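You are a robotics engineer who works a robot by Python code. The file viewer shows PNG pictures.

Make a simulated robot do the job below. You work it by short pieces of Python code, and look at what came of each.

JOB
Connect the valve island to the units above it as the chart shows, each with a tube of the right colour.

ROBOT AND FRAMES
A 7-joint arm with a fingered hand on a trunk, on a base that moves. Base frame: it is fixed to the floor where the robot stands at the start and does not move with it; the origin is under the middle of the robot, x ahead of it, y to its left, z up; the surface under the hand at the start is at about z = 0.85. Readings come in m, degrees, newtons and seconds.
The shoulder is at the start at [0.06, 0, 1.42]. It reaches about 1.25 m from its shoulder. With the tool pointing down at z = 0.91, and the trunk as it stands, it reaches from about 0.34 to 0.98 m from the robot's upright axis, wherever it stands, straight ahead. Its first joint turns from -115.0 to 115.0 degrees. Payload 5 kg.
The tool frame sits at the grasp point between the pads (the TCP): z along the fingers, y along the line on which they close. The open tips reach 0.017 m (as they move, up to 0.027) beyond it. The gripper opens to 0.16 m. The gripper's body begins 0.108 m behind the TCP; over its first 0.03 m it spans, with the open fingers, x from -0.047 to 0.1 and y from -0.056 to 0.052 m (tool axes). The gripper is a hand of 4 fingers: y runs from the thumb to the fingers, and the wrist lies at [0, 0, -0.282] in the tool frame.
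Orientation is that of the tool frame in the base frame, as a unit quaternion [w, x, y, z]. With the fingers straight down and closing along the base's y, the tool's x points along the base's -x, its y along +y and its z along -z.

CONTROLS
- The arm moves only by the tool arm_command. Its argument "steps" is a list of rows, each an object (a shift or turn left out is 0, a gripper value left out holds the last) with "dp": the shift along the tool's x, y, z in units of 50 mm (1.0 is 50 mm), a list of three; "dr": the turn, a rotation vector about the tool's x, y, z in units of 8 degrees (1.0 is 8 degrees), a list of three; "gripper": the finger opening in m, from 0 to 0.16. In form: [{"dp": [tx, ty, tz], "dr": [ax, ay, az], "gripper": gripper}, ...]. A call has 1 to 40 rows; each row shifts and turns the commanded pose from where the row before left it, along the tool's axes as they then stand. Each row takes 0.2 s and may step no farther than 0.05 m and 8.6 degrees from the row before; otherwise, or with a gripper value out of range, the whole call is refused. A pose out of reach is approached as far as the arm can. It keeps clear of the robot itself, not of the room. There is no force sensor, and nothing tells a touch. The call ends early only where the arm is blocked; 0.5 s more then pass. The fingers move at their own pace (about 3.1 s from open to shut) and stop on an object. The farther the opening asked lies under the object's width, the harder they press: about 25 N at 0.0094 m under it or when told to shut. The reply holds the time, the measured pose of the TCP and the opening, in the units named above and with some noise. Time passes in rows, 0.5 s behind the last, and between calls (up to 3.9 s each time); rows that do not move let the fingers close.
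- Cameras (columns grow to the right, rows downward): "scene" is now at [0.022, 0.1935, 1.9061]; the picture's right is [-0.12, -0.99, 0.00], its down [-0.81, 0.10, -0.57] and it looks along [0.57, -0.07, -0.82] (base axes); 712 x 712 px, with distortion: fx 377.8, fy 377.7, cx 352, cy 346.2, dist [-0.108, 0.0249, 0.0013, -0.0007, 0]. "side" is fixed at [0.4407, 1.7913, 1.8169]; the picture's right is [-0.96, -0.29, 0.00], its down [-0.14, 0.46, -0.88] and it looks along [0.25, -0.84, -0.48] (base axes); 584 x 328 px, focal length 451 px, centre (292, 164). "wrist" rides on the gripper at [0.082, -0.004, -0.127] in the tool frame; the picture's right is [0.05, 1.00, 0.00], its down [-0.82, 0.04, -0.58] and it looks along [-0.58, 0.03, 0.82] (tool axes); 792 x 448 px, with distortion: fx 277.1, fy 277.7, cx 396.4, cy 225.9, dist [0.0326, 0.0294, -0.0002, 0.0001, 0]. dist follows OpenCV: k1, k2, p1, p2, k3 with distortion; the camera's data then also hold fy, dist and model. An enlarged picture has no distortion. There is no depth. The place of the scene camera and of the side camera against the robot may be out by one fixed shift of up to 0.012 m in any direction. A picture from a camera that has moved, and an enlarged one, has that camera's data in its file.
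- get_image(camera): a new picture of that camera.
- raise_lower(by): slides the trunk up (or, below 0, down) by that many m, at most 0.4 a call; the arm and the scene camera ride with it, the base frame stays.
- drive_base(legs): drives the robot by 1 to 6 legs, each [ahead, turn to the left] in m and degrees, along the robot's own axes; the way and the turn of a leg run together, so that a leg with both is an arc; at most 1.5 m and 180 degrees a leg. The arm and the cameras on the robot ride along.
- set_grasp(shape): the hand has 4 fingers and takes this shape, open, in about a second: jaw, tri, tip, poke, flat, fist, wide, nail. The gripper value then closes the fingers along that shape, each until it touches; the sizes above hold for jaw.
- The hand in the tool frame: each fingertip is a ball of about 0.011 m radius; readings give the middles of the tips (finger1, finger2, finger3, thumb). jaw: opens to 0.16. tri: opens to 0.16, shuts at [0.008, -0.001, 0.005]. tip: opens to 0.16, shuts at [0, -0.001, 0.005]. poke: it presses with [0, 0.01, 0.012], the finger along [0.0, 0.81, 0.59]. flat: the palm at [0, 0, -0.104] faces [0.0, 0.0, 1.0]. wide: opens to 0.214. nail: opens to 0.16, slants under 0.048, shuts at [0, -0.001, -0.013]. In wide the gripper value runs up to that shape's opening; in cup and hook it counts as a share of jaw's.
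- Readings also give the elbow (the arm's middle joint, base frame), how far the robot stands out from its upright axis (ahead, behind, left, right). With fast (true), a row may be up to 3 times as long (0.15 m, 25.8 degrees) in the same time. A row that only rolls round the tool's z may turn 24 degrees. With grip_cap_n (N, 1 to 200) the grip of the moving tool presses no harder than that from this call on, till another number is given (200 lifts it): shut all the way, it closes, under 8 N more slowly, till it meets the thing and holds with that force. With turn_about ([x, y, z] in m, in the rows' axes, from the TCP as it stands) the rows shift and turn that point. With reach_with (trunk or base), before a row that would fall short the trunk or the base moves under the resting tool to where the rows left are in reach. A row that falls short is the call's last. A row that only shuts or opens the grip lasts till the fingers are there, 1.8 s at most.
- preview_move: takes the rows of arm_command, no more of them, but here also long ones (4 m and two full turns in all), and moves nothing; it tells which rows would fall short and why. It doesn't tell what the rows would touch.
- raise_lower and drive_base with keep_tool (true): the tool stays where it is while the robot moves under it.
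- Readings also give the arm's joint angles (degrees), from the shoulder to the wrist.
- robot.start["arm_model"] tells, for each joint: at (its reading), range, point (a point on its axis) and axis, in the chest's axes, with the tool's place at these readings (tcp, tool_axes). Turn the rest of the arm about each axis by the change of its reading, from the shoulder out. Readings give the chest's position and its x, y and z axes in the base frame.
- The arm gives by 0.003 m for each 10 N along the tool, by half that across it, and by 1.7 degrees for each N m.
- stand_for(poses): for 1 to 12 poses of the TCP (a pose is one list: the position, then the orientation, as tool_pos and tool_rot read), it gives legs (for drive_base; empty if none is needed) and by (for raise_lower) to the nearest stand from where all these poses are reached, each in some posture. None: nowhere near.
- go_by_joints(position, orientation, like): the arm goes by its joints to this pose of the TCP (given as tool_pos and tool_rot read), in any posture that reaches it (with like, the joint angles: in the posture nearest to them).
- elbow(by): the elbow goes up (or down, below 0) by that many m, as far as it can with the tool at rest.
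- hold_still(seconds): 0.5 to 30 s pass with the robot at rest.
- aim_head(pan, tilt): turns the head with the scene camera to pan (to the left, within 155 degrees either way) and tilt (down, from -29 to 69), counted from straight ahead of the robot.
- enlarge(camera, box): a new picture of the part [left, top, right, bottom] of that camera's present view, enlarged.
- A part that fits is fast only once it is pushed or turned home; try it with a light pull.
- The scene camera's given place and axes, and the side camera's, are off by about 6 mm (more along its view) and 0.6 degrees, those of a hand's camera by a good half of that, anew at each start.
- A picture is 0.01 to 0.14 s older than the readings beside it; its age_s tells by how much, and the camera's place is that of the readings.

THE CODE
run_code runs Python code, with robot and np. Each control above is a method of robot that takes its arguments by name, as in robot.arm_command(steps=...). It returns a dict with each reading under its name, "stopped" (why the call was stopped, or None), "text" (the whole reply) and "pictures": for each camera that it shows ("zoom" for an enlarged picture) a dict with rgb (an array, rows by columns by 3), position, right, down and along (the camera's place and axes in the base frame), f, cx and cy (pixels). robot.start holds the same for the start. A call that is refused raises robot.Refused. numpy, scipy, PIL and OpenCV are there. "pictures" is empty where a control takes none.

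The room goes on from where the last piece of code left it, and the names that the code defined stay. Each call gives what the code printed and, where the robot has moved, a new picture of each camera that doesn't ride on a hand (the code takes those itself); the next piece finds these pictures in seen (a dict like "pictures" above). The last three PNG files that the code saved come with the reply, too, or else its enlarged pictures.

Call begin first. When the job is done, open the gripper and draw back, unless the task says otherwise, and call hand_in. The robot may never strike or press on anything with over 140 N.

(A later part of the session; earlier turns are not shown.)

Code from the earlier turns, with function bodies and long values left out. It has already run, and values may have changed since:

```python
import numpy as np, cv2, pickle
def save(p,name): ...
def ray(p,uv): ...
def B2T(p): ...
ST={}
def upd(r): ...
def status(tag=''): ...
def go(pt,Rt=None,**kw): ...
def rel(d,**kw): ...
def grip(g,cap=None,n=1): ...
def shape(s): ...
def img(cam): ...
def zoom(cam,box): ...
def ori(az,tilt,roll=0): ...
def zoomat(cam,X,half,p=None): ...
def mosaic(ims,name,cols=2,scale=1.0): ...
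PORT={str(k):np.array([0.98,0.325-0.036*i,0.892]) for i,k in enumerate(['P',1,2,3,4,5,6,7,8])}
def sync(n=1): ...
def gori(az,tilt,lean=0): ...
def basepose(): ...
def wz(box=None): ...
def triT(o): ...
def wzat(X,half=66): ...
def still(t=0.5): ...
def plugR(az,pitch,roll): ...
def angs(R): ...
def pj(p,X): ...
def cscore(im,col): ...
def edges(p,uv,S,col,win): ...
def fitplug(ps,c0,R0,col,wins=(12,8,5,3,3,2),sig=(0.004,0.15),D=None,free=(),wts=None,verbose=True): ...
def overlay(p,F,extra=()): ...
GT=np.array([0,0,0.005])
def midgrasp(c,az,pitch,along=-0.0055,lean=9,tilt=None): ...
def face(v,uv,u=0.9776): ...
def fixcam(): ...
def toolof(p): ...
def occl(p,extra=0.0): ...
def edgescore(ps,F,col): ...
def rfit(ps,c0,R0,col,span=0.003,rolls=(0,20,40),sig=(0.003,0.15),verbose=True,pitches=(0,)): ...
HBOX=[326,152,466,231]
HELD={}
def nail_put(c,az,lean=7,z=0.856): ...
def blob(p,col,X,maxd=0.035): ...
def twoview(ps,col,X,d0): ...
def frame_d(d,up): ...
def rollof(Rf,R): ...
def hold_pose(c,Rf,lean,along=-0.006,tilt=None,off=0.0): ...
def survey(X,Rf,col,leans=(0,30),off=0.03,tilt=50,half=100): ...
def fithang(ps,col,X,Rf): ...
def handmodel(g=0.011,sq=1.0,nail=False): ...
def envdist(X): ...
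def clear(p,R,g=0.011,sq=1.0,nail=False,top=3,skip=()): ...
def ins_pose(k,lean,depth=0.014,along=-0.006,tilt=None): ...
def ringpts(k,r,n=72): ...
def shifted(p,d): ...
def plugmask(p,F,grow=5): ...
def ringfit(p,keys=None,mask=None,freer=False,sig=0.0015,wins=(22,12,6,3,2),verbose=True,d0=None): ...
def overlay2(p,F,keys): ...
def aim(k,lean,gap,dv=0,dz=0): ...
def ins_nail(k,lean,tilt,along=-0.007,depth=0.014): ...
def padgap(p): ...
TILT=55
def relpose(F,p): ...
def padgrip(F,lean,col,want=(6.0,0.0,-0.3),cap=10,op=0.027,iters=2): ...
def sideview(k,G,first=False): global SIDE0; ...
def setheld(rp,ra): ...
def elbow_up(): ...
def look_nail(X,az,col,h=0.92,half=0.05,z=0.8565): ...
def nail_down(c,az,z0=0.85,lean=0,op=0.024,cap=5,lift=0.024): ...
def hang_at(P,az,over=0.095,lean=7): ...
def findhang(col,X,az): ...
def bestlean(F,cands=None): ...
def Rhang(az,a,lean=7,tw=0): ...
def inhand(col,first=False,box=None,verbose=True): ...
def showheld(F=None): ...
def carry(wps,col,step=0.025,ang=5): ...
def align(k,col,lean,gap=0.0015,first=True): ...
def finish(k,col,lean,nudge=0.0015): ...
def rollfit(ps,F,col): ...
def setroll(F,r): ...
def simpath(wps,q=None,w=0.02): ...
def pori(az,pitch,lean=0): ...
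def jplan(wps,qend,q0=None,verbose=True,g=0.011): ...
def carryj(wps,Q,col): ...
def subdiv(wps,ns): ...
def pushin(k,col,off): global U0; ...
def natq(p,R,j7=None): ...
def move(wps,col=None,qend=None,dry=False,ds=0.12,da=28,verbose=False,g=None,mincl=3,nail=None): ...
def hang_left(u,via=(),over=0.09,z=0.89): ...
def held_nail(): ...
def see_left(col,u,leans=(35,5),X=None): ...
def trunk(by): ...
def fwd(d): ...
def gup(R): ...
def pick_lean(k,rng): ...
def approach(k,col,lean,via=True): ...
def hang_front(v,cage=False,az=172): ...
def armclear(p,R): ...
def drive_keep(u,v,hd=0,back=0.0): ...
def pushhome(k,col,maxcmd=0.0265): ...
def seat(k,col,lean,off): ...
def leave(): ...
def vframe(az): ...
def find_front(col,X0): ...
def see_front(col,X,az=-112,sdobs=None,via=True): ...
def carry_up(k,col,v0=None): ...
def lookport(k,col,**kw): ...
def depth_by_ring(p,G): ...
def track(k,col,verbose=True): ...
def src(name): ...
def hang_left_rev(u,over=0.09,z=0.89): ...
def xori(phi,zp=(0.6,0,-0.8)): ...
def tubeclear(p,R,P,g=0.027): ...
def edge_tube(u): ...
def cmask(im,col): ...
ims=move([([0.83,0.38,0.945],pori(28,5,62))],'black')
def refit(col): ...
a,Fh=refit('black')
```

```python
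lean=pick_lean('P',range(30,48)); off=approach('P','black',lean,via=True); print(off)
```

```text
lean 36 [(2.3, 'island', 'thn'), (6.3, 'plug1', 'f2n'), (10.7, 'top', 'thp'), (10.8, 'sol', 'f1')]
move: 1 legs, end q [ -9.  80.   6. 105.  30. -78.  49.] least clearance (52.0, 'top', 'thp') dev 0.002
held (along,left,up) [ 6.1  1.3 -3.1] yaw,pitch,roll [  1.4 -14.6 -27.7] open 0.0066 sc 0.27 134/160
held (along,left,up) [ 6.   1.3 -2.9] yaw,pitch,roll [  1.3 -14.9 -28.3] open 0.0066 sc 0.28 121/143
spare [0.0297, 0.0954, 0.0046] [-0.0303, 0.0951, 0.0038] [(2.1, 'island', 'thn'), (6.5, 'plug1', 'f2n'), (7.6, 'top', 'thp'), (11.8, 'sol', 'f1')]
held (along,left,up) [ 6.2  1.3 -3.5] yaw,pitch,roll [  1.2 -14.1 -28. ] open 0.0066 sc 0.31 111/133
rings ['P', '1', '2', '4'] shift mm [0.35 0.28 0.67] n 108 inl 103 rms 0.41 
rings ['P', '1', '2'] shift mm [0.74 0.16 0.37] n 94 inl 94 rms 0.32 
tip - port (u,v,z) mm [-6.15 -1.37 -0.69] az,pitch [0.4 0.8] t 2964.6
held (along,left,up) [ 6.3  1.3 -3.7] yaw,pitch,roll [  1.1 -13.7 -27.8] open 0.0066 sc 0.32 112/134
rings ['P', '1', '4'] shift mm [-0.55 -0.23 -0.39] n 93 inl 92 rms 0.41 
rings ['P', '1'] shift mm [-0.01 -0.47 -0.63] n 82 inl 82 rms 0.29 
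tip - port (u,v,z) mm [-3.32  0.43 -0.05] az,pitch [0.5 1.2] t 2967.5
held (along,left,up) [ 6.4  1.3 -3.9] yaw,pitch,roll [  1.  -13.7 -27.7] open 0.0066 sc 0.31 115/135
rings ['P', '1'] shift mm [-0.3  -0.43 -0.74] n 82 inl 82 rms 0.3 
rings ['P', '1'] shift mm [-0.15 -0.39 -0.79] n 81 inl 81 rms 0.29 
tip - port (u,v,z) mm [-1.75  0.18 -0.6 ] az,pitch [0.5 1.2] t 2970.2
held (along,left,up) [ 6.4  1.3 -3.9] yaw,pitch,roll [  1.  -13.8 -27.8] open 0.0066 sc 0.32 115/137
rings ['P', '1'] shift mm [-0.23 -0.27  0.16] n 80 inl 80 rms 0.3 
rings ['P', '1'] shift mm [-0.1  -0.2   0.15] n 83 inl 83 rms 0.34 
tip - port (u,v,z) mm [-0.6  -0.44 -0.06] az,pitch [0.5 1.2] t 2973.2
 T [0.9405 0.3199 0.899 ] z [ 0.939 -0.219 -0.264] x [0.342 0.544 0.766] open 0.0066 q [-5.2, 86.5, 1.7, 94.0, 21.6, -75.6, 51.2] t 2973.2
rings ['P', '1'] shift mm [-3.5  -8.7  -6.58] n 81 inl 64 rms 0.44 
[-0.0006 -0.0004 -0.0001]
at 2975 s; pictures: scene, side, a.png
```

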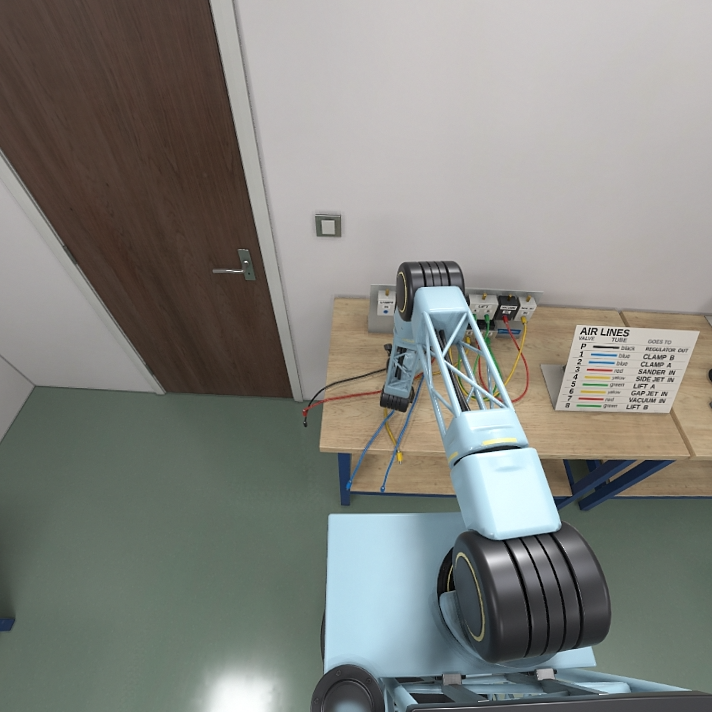

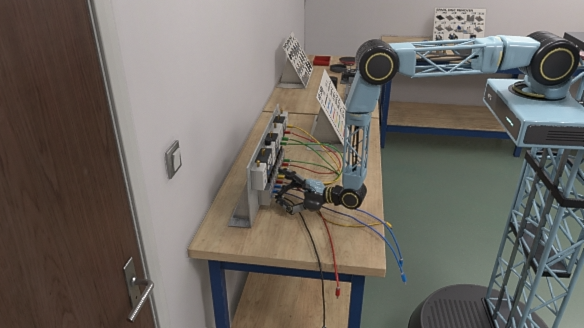

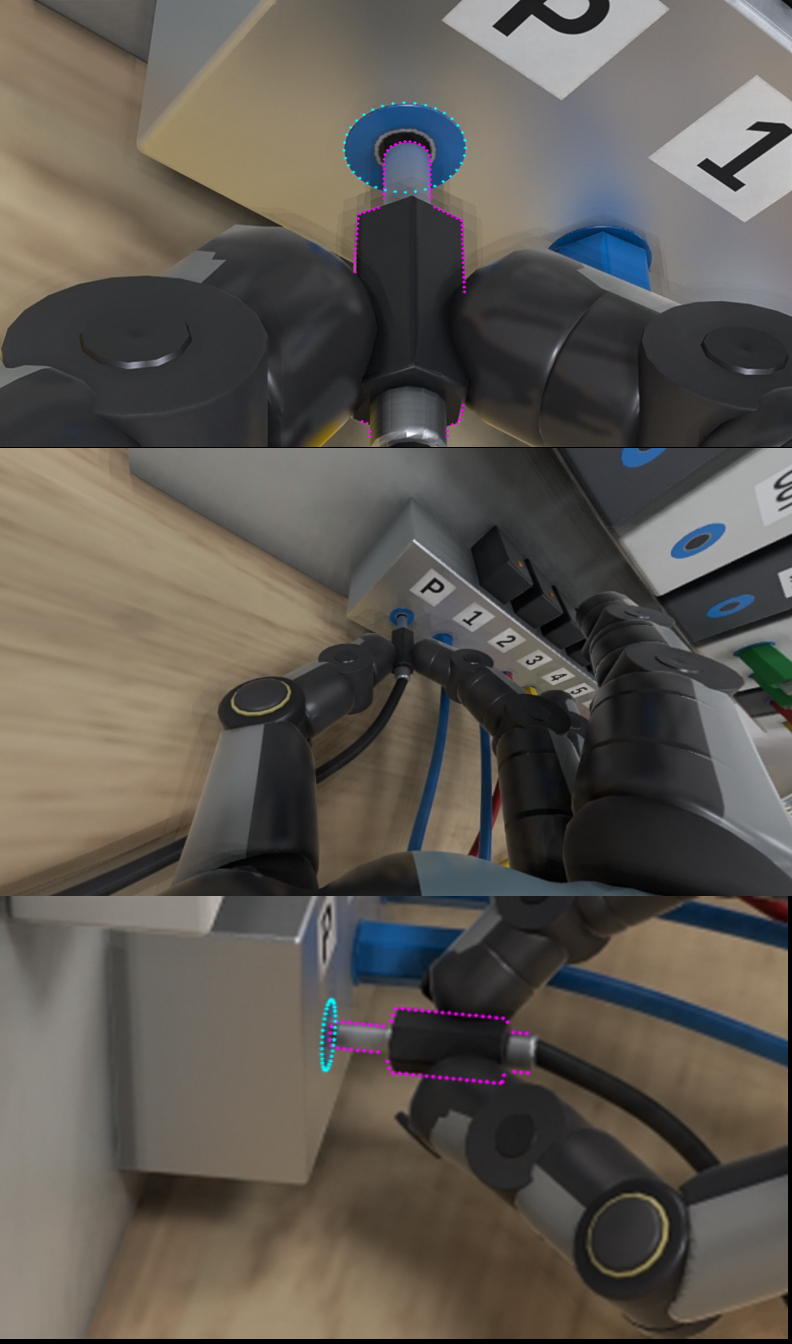

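```python
seat('P','black',lean,off)
```

```text
depth 2.8 own ring 2.3 (0.31) tip v,z [-0.8 -0.4] az,pitch [0.7 0.6] slip [ 0.1 -0.  -0.2] cmd 3.0 sc 0.33 open 0.0066
depth 7.5? own ring 6.0 (0.28) tip v,z [-0.6 -0.7] az,pitch [-0.7 -0.2] slip [-0.1 -0.2 -0.3] cmd 7.5 sc 0.33 open 0.0069
depth 9.2? own ring 8.1 (0.25) tip v,z [-1.9 -0.1] az,pitch [-0.6 -0.2] slip [-0.3 -0.4 -0.3] cmd 10.5 sc 0.33 open 0.0073
depth 9.7? own ring 9.1 (0.23) tip v,z [-1.7 -0.3] az,pitch [-0.2 -0.3] slip [-0.4 -0.5 -0.3] cmd 13.5 sc 0.32 open 0.0074
no rings
depth 10.9? own ring 9.8 (0.20) tip v,z [-1.5 -0.9] az,pitch [-0.7 -0.7] slip [-0.6 -0.4 -0.4] cmd 15.5 sc 0.31 open 0.0074
no rings
depth 14.5? own ring 12.6 (0.27) tip v,z [-1.7 -0.2] az,pitch [-0.1 -0.4] slip [-0.5 -0.5 -0.4] cmd 17.5 sc 0.26 open 0.0074
no rings
depth 15.1? own ring 14.6 (0.26) tip v,z [-1.2 -0.2] az,pitch [1.  0.7] slip [-0.6 -0.4 -0.2] cmd 19.5 sc 0.23 open 0.0074
no rings
depth 15.3? own ring 14.4 (0.27) tip v,z [-1.6 -0.6] az,pitch [0.5 0.2] slip [-0.7 -0.5 -0.4] cmd 21.5 sc 0.24 open 0.0075
cmd depth 21.5
no rings
depth 14.2? own ring 14.4 (0.26) tip v,z [0.2 0.5] az,pitch [ 0.6 -0.2] slip [ 0.1  0.1 -0.3] cmd 10.3 sc 0.26 open 0.0067
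{'8': 'green', '7': 'red', 'VAC': 'red', '6': 'yellow', '5': 'green', 'LB': 'green', '4': 'yellow', 'LA': 'green', 'SIDE': 'yellow', '3': 'red', '2': 'blue', '1': 'blue', 'P': 'black'}
at 2995 s; pictures: scene, side, b.png, a.png
```

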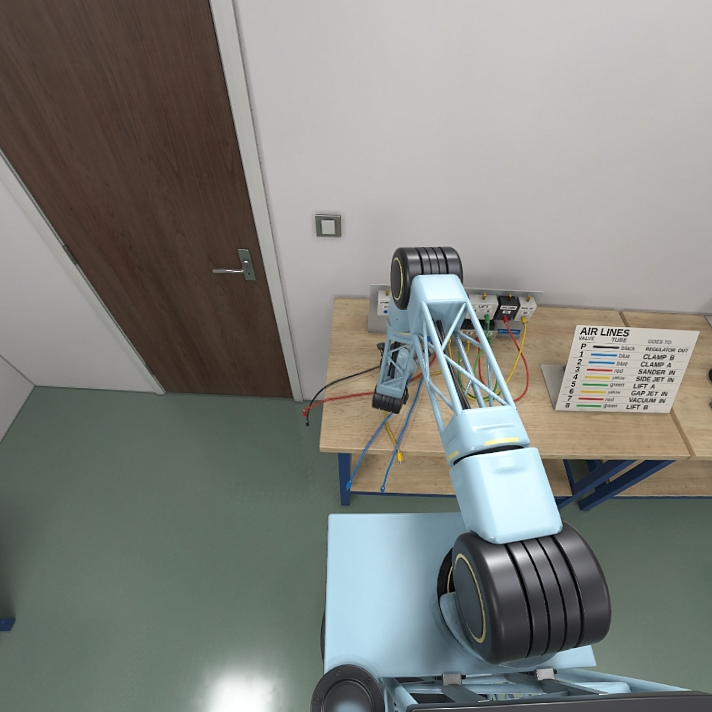

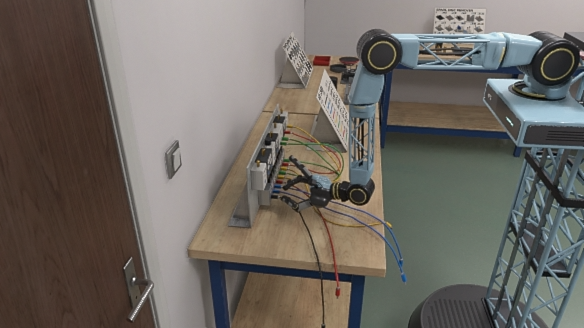

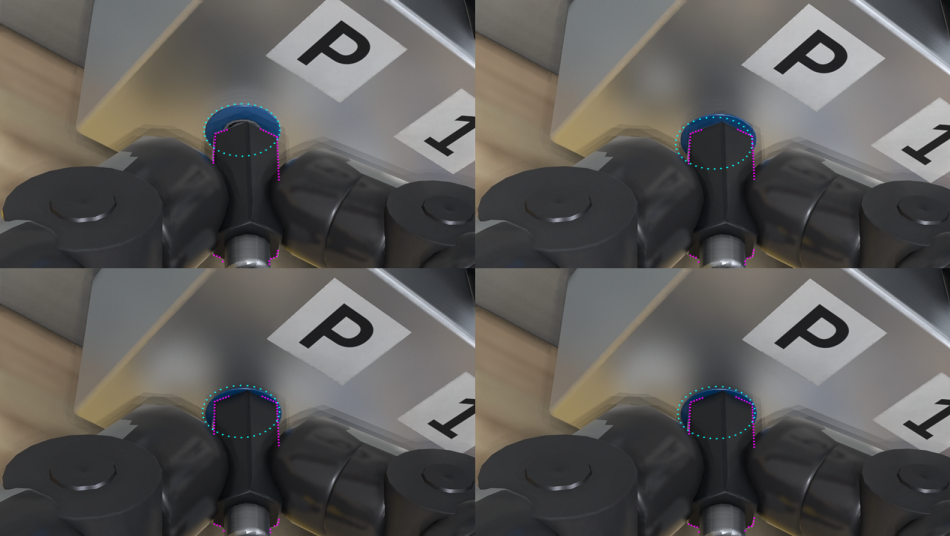

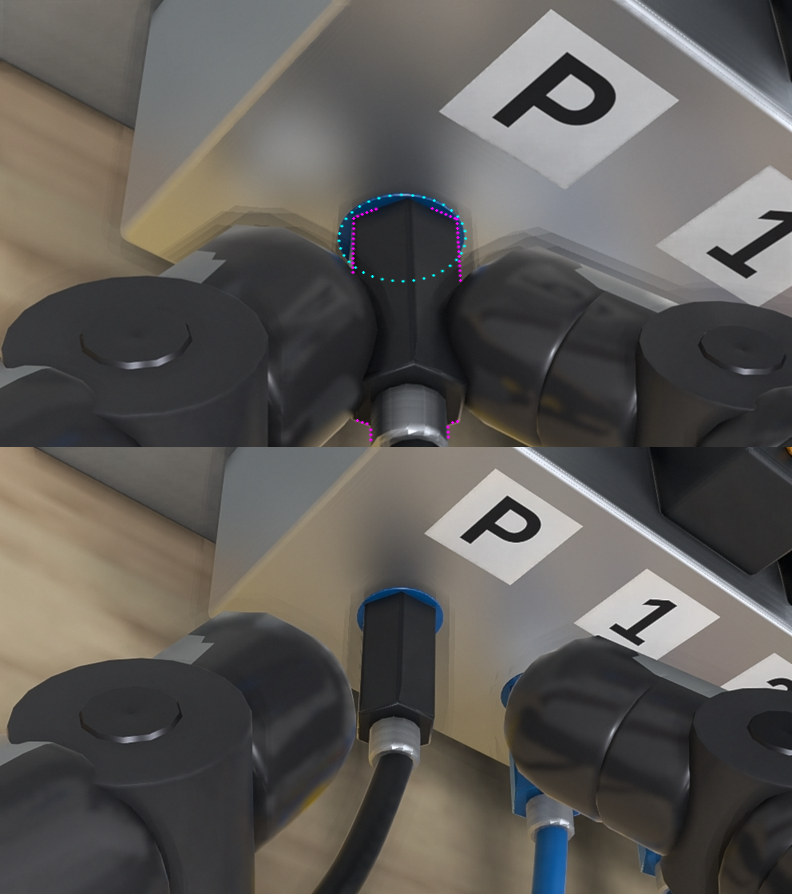

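```python
rel([-0.015,0.0,0.03],step=0.015); leave(); upd(robot.drive_base(legs=[[-0.08,0]])); sync(); print(basepose())
move([([0.56,0.33,1.0],gori(-170,0,0))],qend=natq(np.array([0.56,0.33,1.0]),gori(-170,0,0),j7=-100),dry=True)
save(zoom('side',[250,150,430,328]),'b.png'); save(zoomat('side',PORT['2'],22),'a.png')
```

```text
move: 4 legs, end q [-27.  44. -11. 125.  43. -18.  66.] least clearance (91.6, 'units', 'f2n') dev 0.009
(array([0.0033, 0.2866, 1.4459]), np.float64(2.5526110056377496))
move: 14 legs, end q [ -2.  50.   1. 124.  -4.   6. -91.] least clearance (99,) dev 0.092
at 3005 s; pictures: scene, side, b.png, a.png
```

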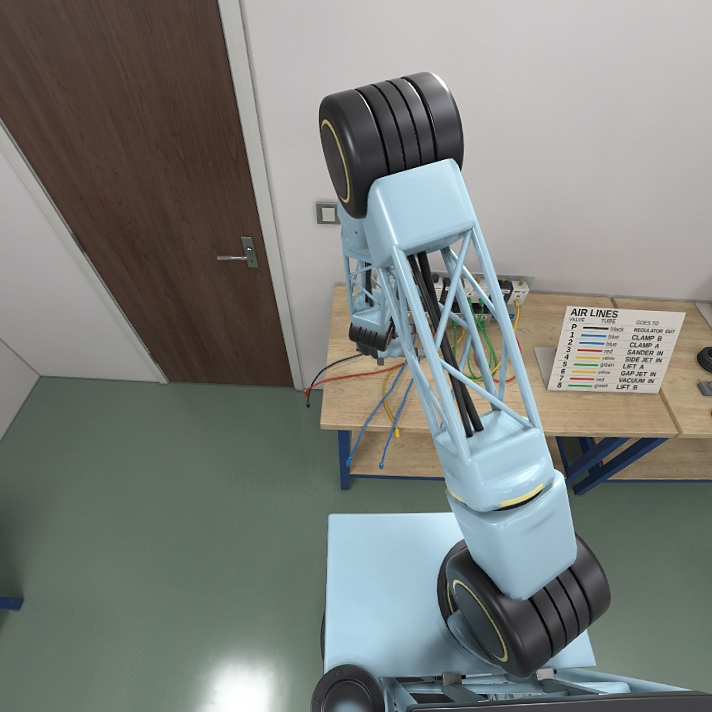

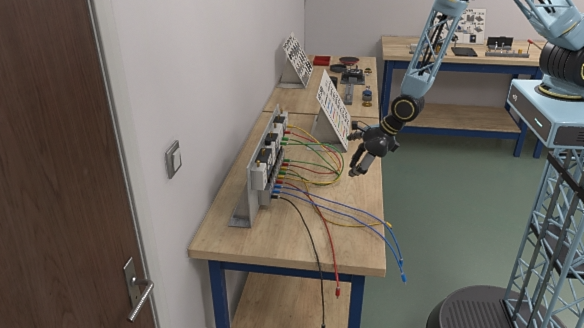

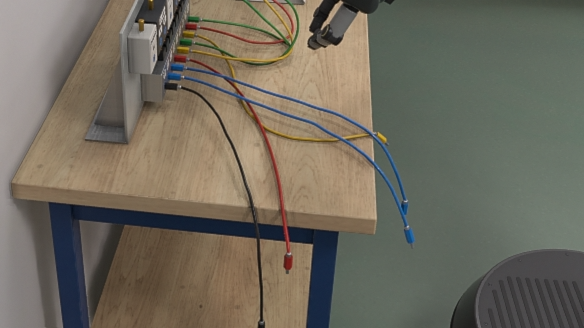

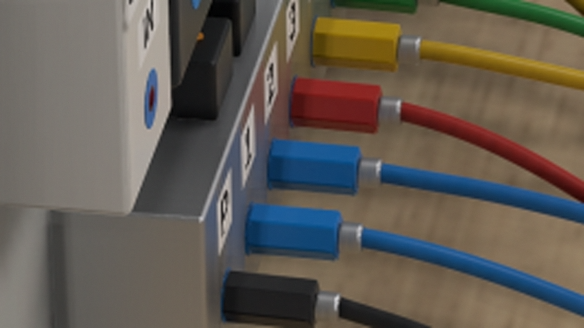

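```python
shape('nail'); grip(0.07,n=2)
X=np.array([0.545,0.335,0.845]); R=gori(195,0,0)
move([([0.60,0.38,1.06],gori(90,5,0)),([0.56,0.34,1.0],gori(160,0,0)),([0.555,0.335,0.92],R)],g=0.07,qend=natq(np.array([0.555,0.335,0.92]),R,j7=-100)); still()
w1=occl(wzat(X,130),0.002); b=blob(w1,'yellow',X,0.05); print(b); mosaic([w1,wz()],'a.png',cols=1)
```

```text
move: 9 legs, end q [ -3.  59.  -0. 121.  -6.  -0. -94.] least clearance (70.5, 'top', 'th') dev 0.004
(array([493.8841, 234.8195]), array([-0.0155,  0.9999]))
at 3021 s; pictures: scene, side, a.png
```

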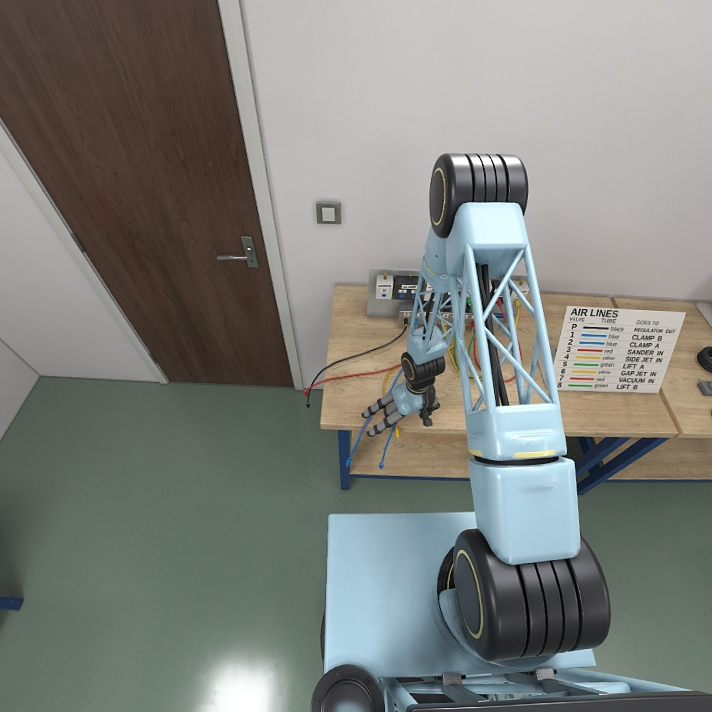

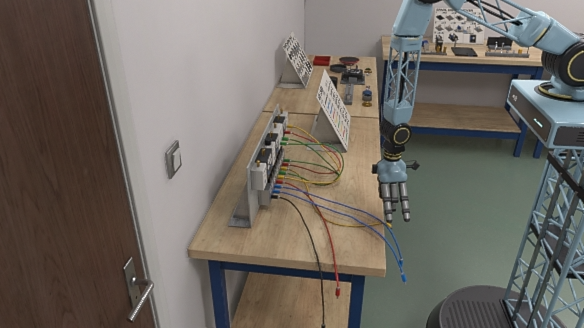

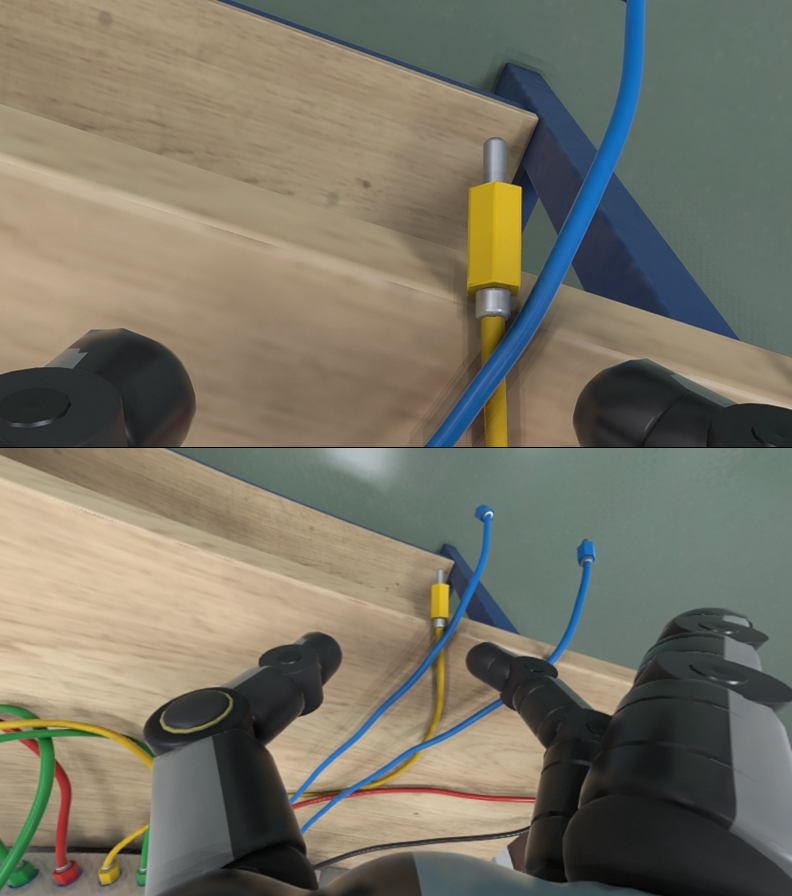

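```python
go([0.545,0.32,0.91],gori(195,0,25),grip=0.07); still(); o,dd=ray(w1,b[0]); X=B2T(o+dd*((0.845-o[2])/dd[2])); w2=occl(wzat(X,110),0.002)
Fy=fithang([w1,w2],'yellow',X,plugR(195,-20,0)); mosaic([overlay(w1,Fy),overlay(w2,Fy)],'b.png',scale=0.7)
azy,pty=angs(Fy['R'])[:2]; d=Fy['R'][:,0]
for tilt in (-15,-25):
    for ln in (8,14,20):
        R=gori(azy,tilt,ln); p=Fy['c']+d*0.002+R[:,2]*0.0062+R[:,1]*0.001; print(tilt,ln,clear(p,R,0.022,0,True,top=2),clear(p,R,0.005,1,True,top=1),natq(p,R,j7=-100).round(0))
```

```text
twoview c [0.543  0.3603 0.8388] [0.0002, 0.0002] d [-0.7185 -0.2064 -0.6642]
hang c [0.5441 0.3608 0.8388] az,pitch [-164.4  -44.1] roll 25.5 n 341 322 [(26, 0.32), (26, 0.32), (25, 0.32), (25, 0.32)]
-15 8 [(-9.1, 'top', 'thm'), (42.0, 'apron', 'thm')] [(-6.9, 'top', 'thm')] [  5.  73.   4. 121. -17. -27. -90.]
-15 14 [(-10.2, 'top', 'thm'), (39.3, 'apron', 'thm')] [(-8.0, 'top', 'thm')] [ 13.  74.   9. 120. -26. -24. -88.]
-15 20 [(-13.0, 'top', 'thp'), (37.2, 'apron', 'thm')] [(-10.8, 'top', 'thp')] [ 24.  76.  15. 118. -32. -19. -90.]
-25 8 [(-6.7, 'top', 'thm'), (43.1, 'apron', 'thm')] [(-4.5, 'top', 'thm')] [  3.  76.   1. 124. -18. -44. -89.]
-25 14 [(-6.7, 'top', 'thm'), (40.5, 'apron', 'thm')] [(-4.5, 'top', 'thm')] [  9.  76.   3. 123. -28. -42. -84.]
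-25 20 [(-6.7, 'top', 'thp'), (38.5, 'apron', 'thm')] [(-4.5, 'top', 'thp')] [ 14.  77.   4. 121. -38. -41. -78.]
at 3024 s; pictures: scene, side, b.png
```

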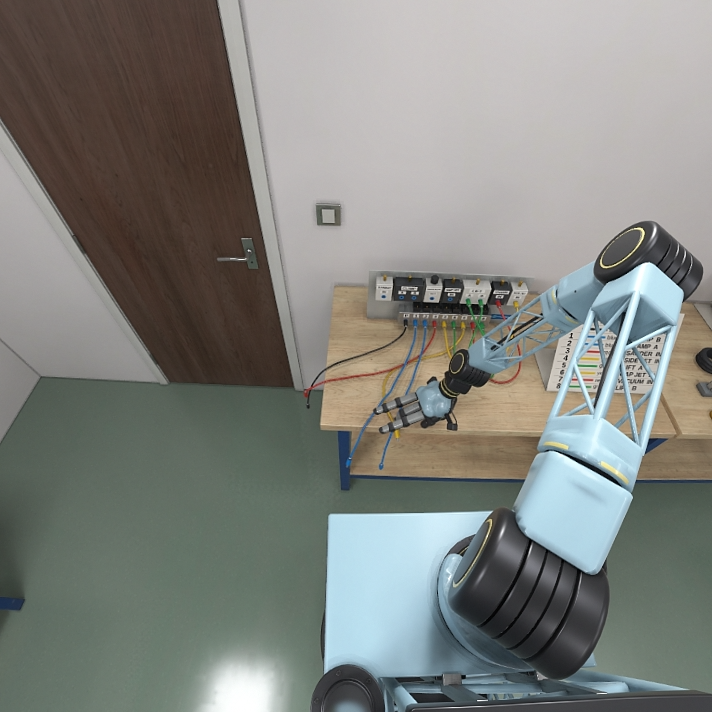

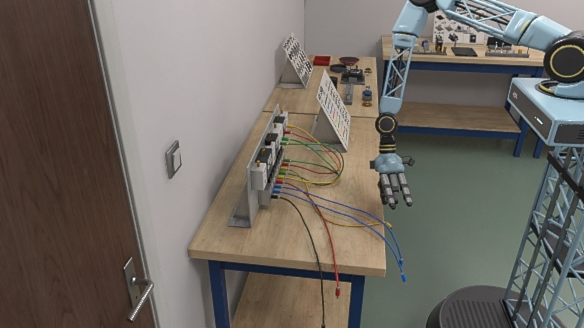

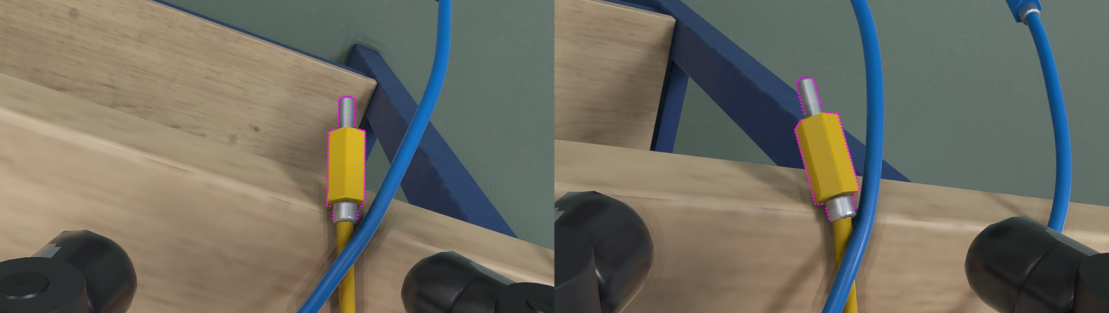

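```python
for az_ in (178,184):
  for tilt in (-30,-42):
    for ln in (0,8):
        R=gori(az_,tilt,ln); p=Fy['c']+d*0.004+R[:,2]*0.0055+R[:,1]*0.001; print(az_,tilt,ln,clear(p,R,0.022,0,True,top=2),clear(p,R,0.005,1,True,top=1),natq(p,R,j7=-100).round(0))
```

```text
178 -30 0 [(-2.6, 'top', 'f3'), (47.5, 'apron', 'f3')] [(-19.0, 'top', 'f3')] [-13.  78.  -2. 126.   8. -53. -79.]
178 -30 8 [(9.2, 'top', 'f2'), (57.0, 'apron', 'th')] [(-5.7, 'top', 'f3')] [ -6.  79.  -1. 127.  -3. -56. -75.]
178 -42 0 [(1.3, 'top', 'f3'), (53.7, 'apron', 'f3')] [(-12.8, 'top', 'f3')] [-14.  84.  -1. 126.  12. -71. -80.]
178 -42 8 [(10.3, 'top', 'f2'), (57.9, 'apron', 'th')] [(0.4, 'top', 'f3')] [ -7.  85.  -0. 127.   2. -74. -76.]
184 -30 0 [(-1.2, 'top', 'f3'), (55.7, 'apron', 'f3')] [(-18.1, 'top', 'f3')] [-10.  78.  -2. 126.   3. -54. -84.]
184 -30 8 [(5.5, 'top', 'thm'), (53.2, 'apron', 'thm')] [(-5.7, 'top', 'f3')] [ -2.  78.   1. 126.  -8. -55. -82.]
184 -42 0 [(5.0, 'top', 'f3'), (57.1, 'apron', 'th')] [(-12.8, 'top', 'f3')] [-10.  84.  -1. 127.   5. -73. -84.]
184 -42 8 [(7.5, 'top', 'thm'), (54.4, 'apron', 'thm')] [(0.4, 'top', 'f3')] [ -6.  85.  -2. 127.  -5. -74. -79.]
at 3024 s; pictures: none, as the robot has not moved
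```

```python
R=gori(184,-45,10); p=Fy['c']+d*0.003+R[:,2]*0.0055+R[:,1]*0.001; print(clear(p,R,0.022,0,True,top=2),clear(p,R,0.005,1,True,top=1))
p0=p-R[:,2]*0.05+[0,-0.004,0.01]; move([(p0,R)],g=0.03,qend=natq(p0,R,j7=-80)); go(p-R[:,2]*0.014,R,grip=0.023,step=0.01); still(); a=wz([316,170,476,260]); go(p,R,step=0.004,soft=True); still(); b=wz([316,170,476,260])
grip(0.0,cap=5,n=2); still(); c_=wz([316,170,476,260]); print(ST['r']['opening'])
rel([-0.02,-0.02,0.01],step=0.008,soft=True); still(); print(ST['r']['opening'],held_nail()); mosaic([a,b,c_,wz()],'a.png',scale=0.7)
```

```text
[(7.2, 'top', 'thm'), (53.6, 'apron', 'thm')] [(5.8, 'top', 'f3')]
move: 5 legs, end q [  2.  84.   1. 134.  -8. -83. -85.] least clearance (21.9, 'top', 'thm') dev 0.019
0.0049
0.0045 True
at 3040 s; pictures: scene, side, a.png
```

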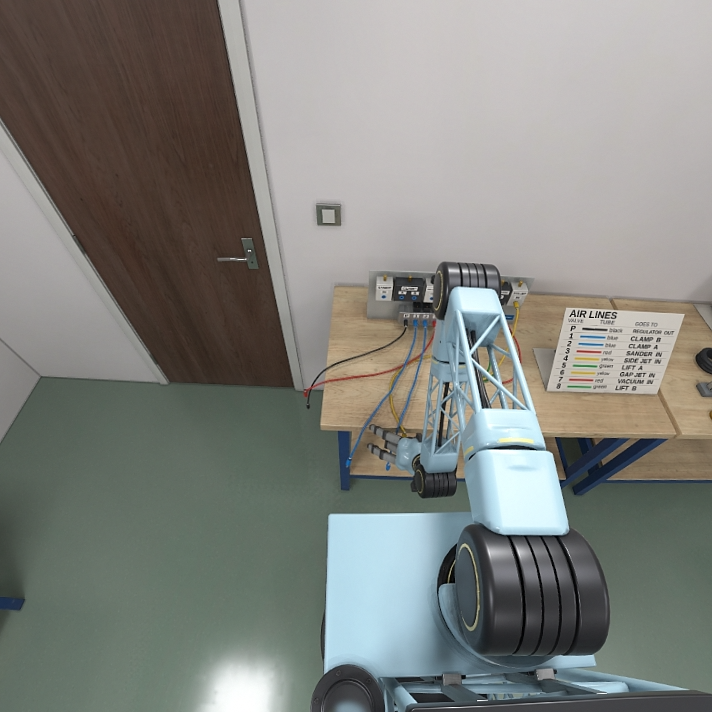

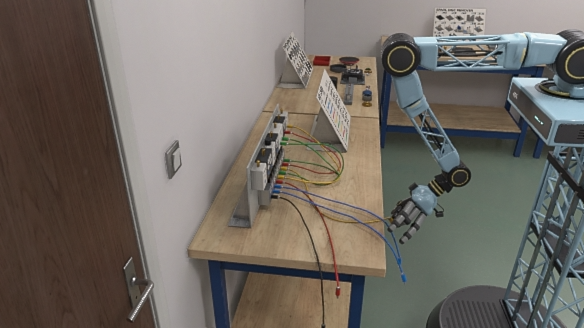

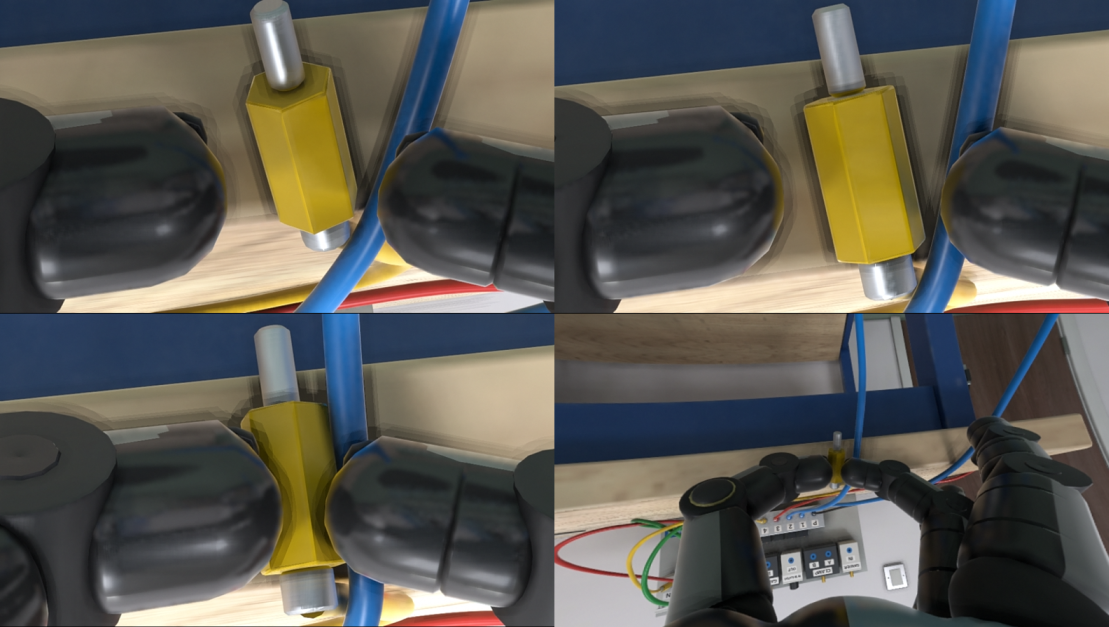

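```python
move([([0.505,0.28,0.86],gori(190,-30,8))],ds=0.04,qend=natq(np.array([0.505,0.28,0.86]),gori(190,-30,8),j7=-90)); still(0.5); a=wz(); print(ST['r']['opening']); mosaic([a],'a.png',cols=1); save(zoom('side',[270,150,450,300]),'b.png')
```

```text
move: 2 legs, end q [ 14.  76.  -0. 132. -21. -56. -93.] least clearance (20.2, 'top', 'f3') dev 0.002
0.0045
at 3047 s; pictures: scene, side, a.png, b.png
```

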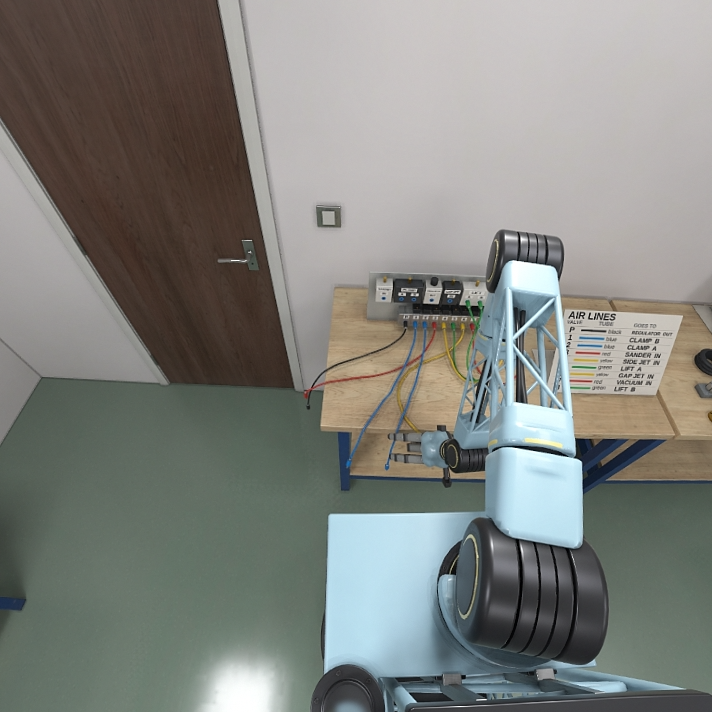

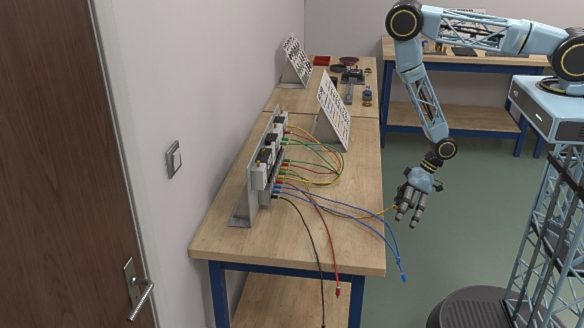

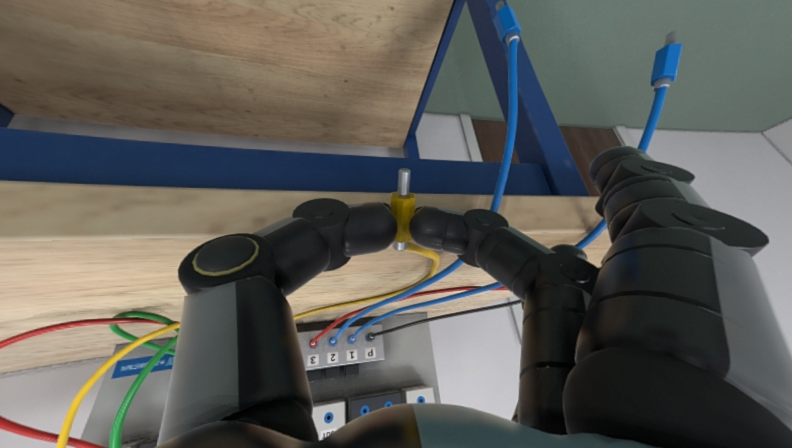

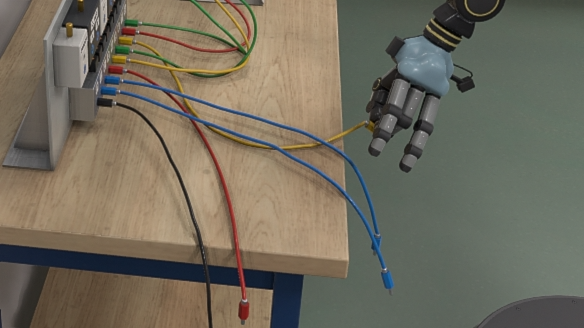

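```python
R=gori(178,0,0); wps=[([0.46,0.19,0.87],gori(188,-12,3)),([0.41,0.14,0.87],R)]
move(wps,ds=0.05,qend=natq(np.array(wps[-1][0]),R,j7=-90)); still(0.5); save(zoom('side',[270,150,450,300]),'b.png'); print(ST['r']['opening'])
go([0.44,0.15,0.78],None,step=0.012); grip(0.012); grip(0.04); rel([-0.01,0,0.14],step=0.015); still(1.0); mosaic([wz()],'a.png',cols=1)
move([([0.50,0.15,1.08],gori(170,0,0))],g=0.04); shape('tip'); grip(0.075,n=2); save(zoom('side',[270,150,450,300]),'c.png')
```

```text
move: 5 legs, end q [  24.   69.   -1.  130.   -4.  -18. -106.] least clearance (44.4, 'top', 'f3') dev 0.001
0.0045
move: 2 legs, end q [ 21.  40.   1. 132.  -3.   7. -95.] least clearance (99,) dev 0.002
at 3069 s; pictures: scene, side, b.png, a.png, c.png
```

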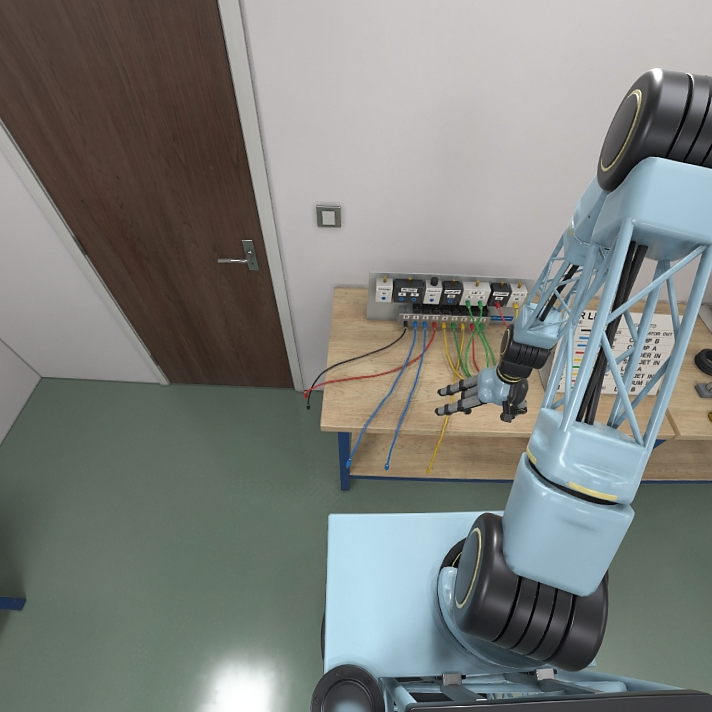

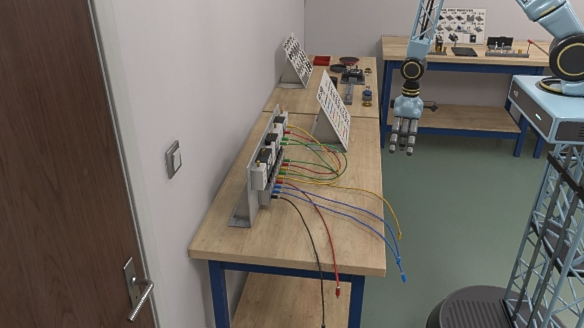

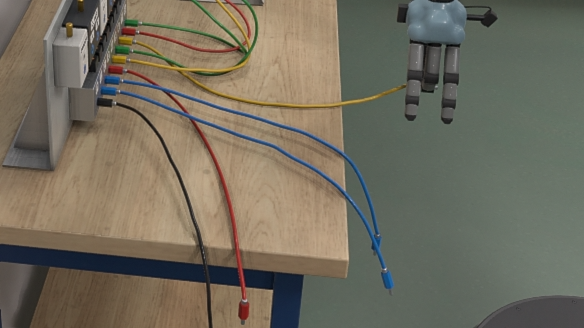

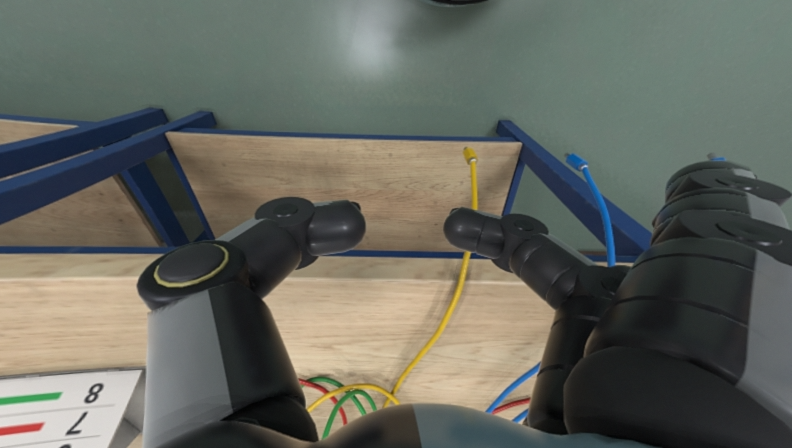

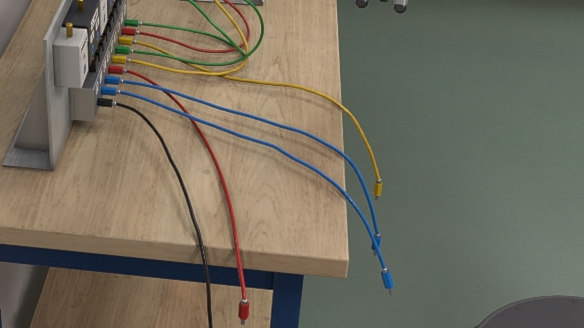

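```python
s=img('scene'); d_=img('side'); X,e=triT([(s,np.array([429.,469])),(d_,np.array([399.5,235.5]))]); print(X,e)
sdo=find_front('yellow',X); print(sdo[1])
move([([0.52,0.2,1.08],gori(90,0,0)),([0.52,0.2,1.08],gori(10,0,0))],g=0.075,da=40)
Rf=vframe(-112); print(natq(*hold_pose(X,Rf,0,off=0.09,tilt=50)).round(0))
```

```text
[0.4828 0.2505 0.7132] [0.0054, 0.0054]
(array([278.5618, 164.1423]), array([-0.1453,  0.9894]))
move: 5 legs, end q [ 13.  41.  -1. 131.   6.   8.  63.] least clearance (99,) dev 0.001
[ 73.  98.  23. 101.  20.  11. 114.]
at 3077 s; pictures: scene, side, 3654_zoom.png
```

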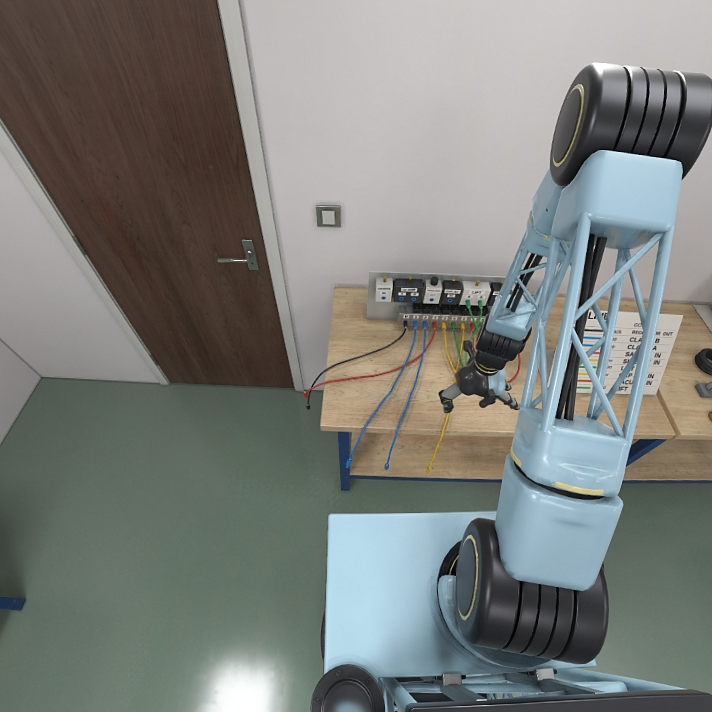

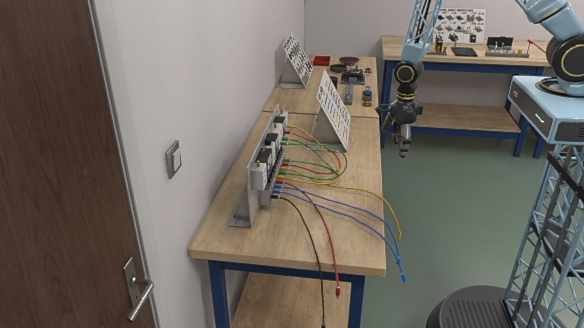

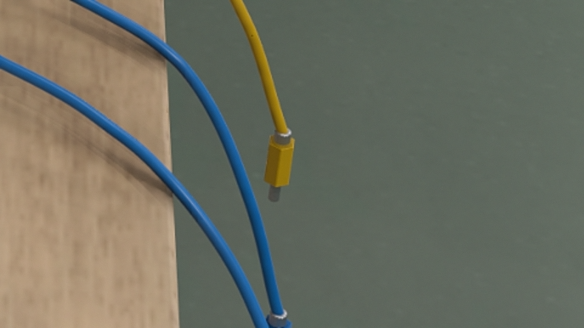

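```python
F,l=see_front('yellow',X,sdobs=sdo); print(F['c'],F['roll'],angs(F['R'])); status()
```

```text
move: 4 legs, end q [ 67.  76.  21. 120.  57.  15.  88.] least clearance (59.7, 'top', 'thn') dev 0.015
first guess [0.4847 0.2411 0.7033] [0.0022, 0.0022]
twoview c [0.479  0.2374 0.704 ] [0.0005, 0.0005] d [ 0.0072  0.0179 -0.9998]
hang c [0.4792 0.2375 0.7043] az,pitch [ 59.9 -89.2] roll 12.8 n 364 351 [(13, 0.31), (13, 0.31), (13, 0.31), (13, 0.31)]
roll by inner edges 17.0 (outline 13) peak/median 24.0
lean 13.0 [(33.5, 'top', 'thp'), (42.1, 'apron', 'thp')]
[0.4792 0.2375 0.7043] 17.0 [ 59.9325 -89.1734   8.9316]
 T [0.4648 0.2139 0.7132] z [ 0.378  0.52  -0.765] x [-0.449 -0.62  -0.643] open 0.0752 q [86.3, 109.0, 32.8, 106.4, 54.6, -8.1, 77.3] t 3091.1
at 3091 s; pictures: scene, side, a.png
```

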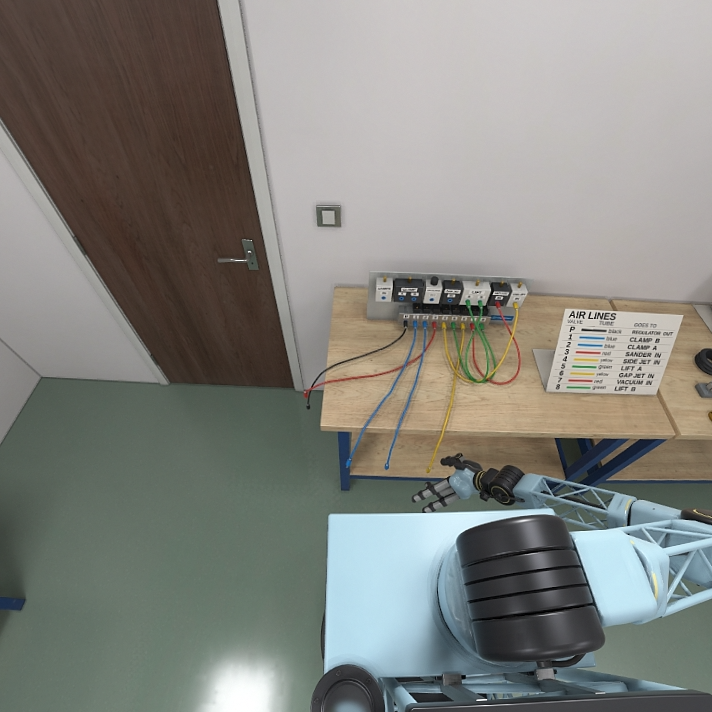

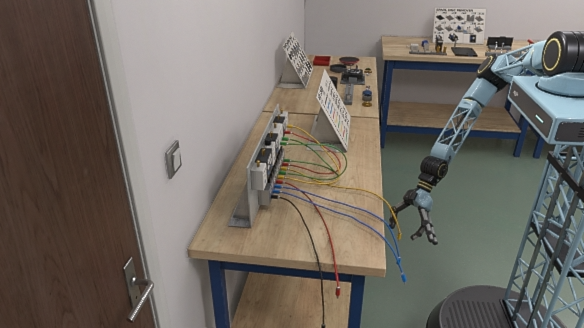

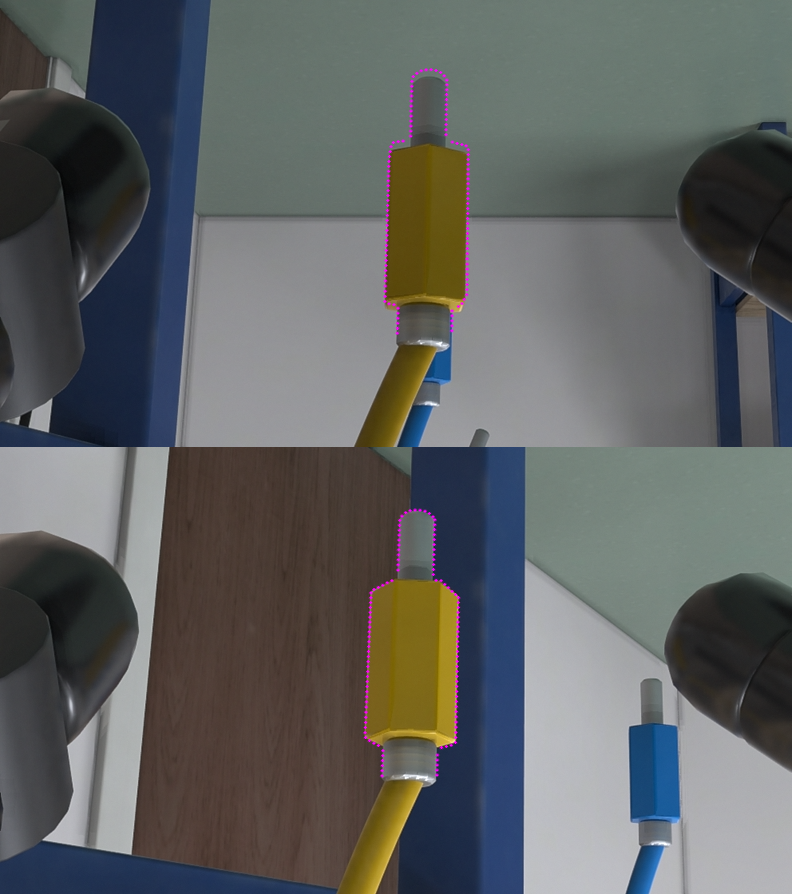

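```python
ims=padgrip(F,l,'yellow',cap=14); mosaic(ims,'b.png',scale=0.6)
ims=carry_up('GAP','yellow'); mosaic(ims,'a.png',scale=0.6); save(zoom('side',[230,100,450,300]),'c.png')
```

```text
open pinch: plug at [ 5.8  0.9 -3.4] [ -0.7   0.2 -29.7] two-view [ 6.3 -0.  -1.8] score 0.32
open pinch: plug at [6.1 0.2 0.7] [-0.6  0.1 30. ] two-view [ 6.3 -0.4  1. ] score 0.32
open pinch: plug at [ 6.  -0.1 -0.4] [-0.6  0.2 29.9] two-view [ 5.1 -0.8  3.7] score 0.32
held (along,left,up) [ 5.7  0.4 -0.4] yaw,pitch,roll [  2.7   0.2 -28.8] open 0.0102 sc 0.31 186/198
move: 9 legs, end q [  3.  62.   4. 115.  41. -62.  44.] least clearance (12.1, 'top', 'thp') dev 0.007
held (along,left,up) [5.4 0.5 0.5] yaw,pitch,roll [  2.6  -1.5 -28.2] open 0.0102 sc 0.27 157/196
held (along,left,up) [ 5.9  0.4 -0.6] yaw,pitch,roll [  2.8   0.2 -28.9] open 0.0102 sc 0.32 172/201
held (along,left,up) [ 6.1  0.3 -0.9] yaw,pitch,roll [ 2.8 -0.3 29.7] open 0.0102 sc 0.29 184/200
held (along,left,up) [ 6.2  0.3 -1.2] yaw,pitch,roll [ 2.9  0.3 30. ] open 0.0102 sc 0.28 167/200
at 3111 s; pictures: scene, side, b.png, a.png, c.png
```

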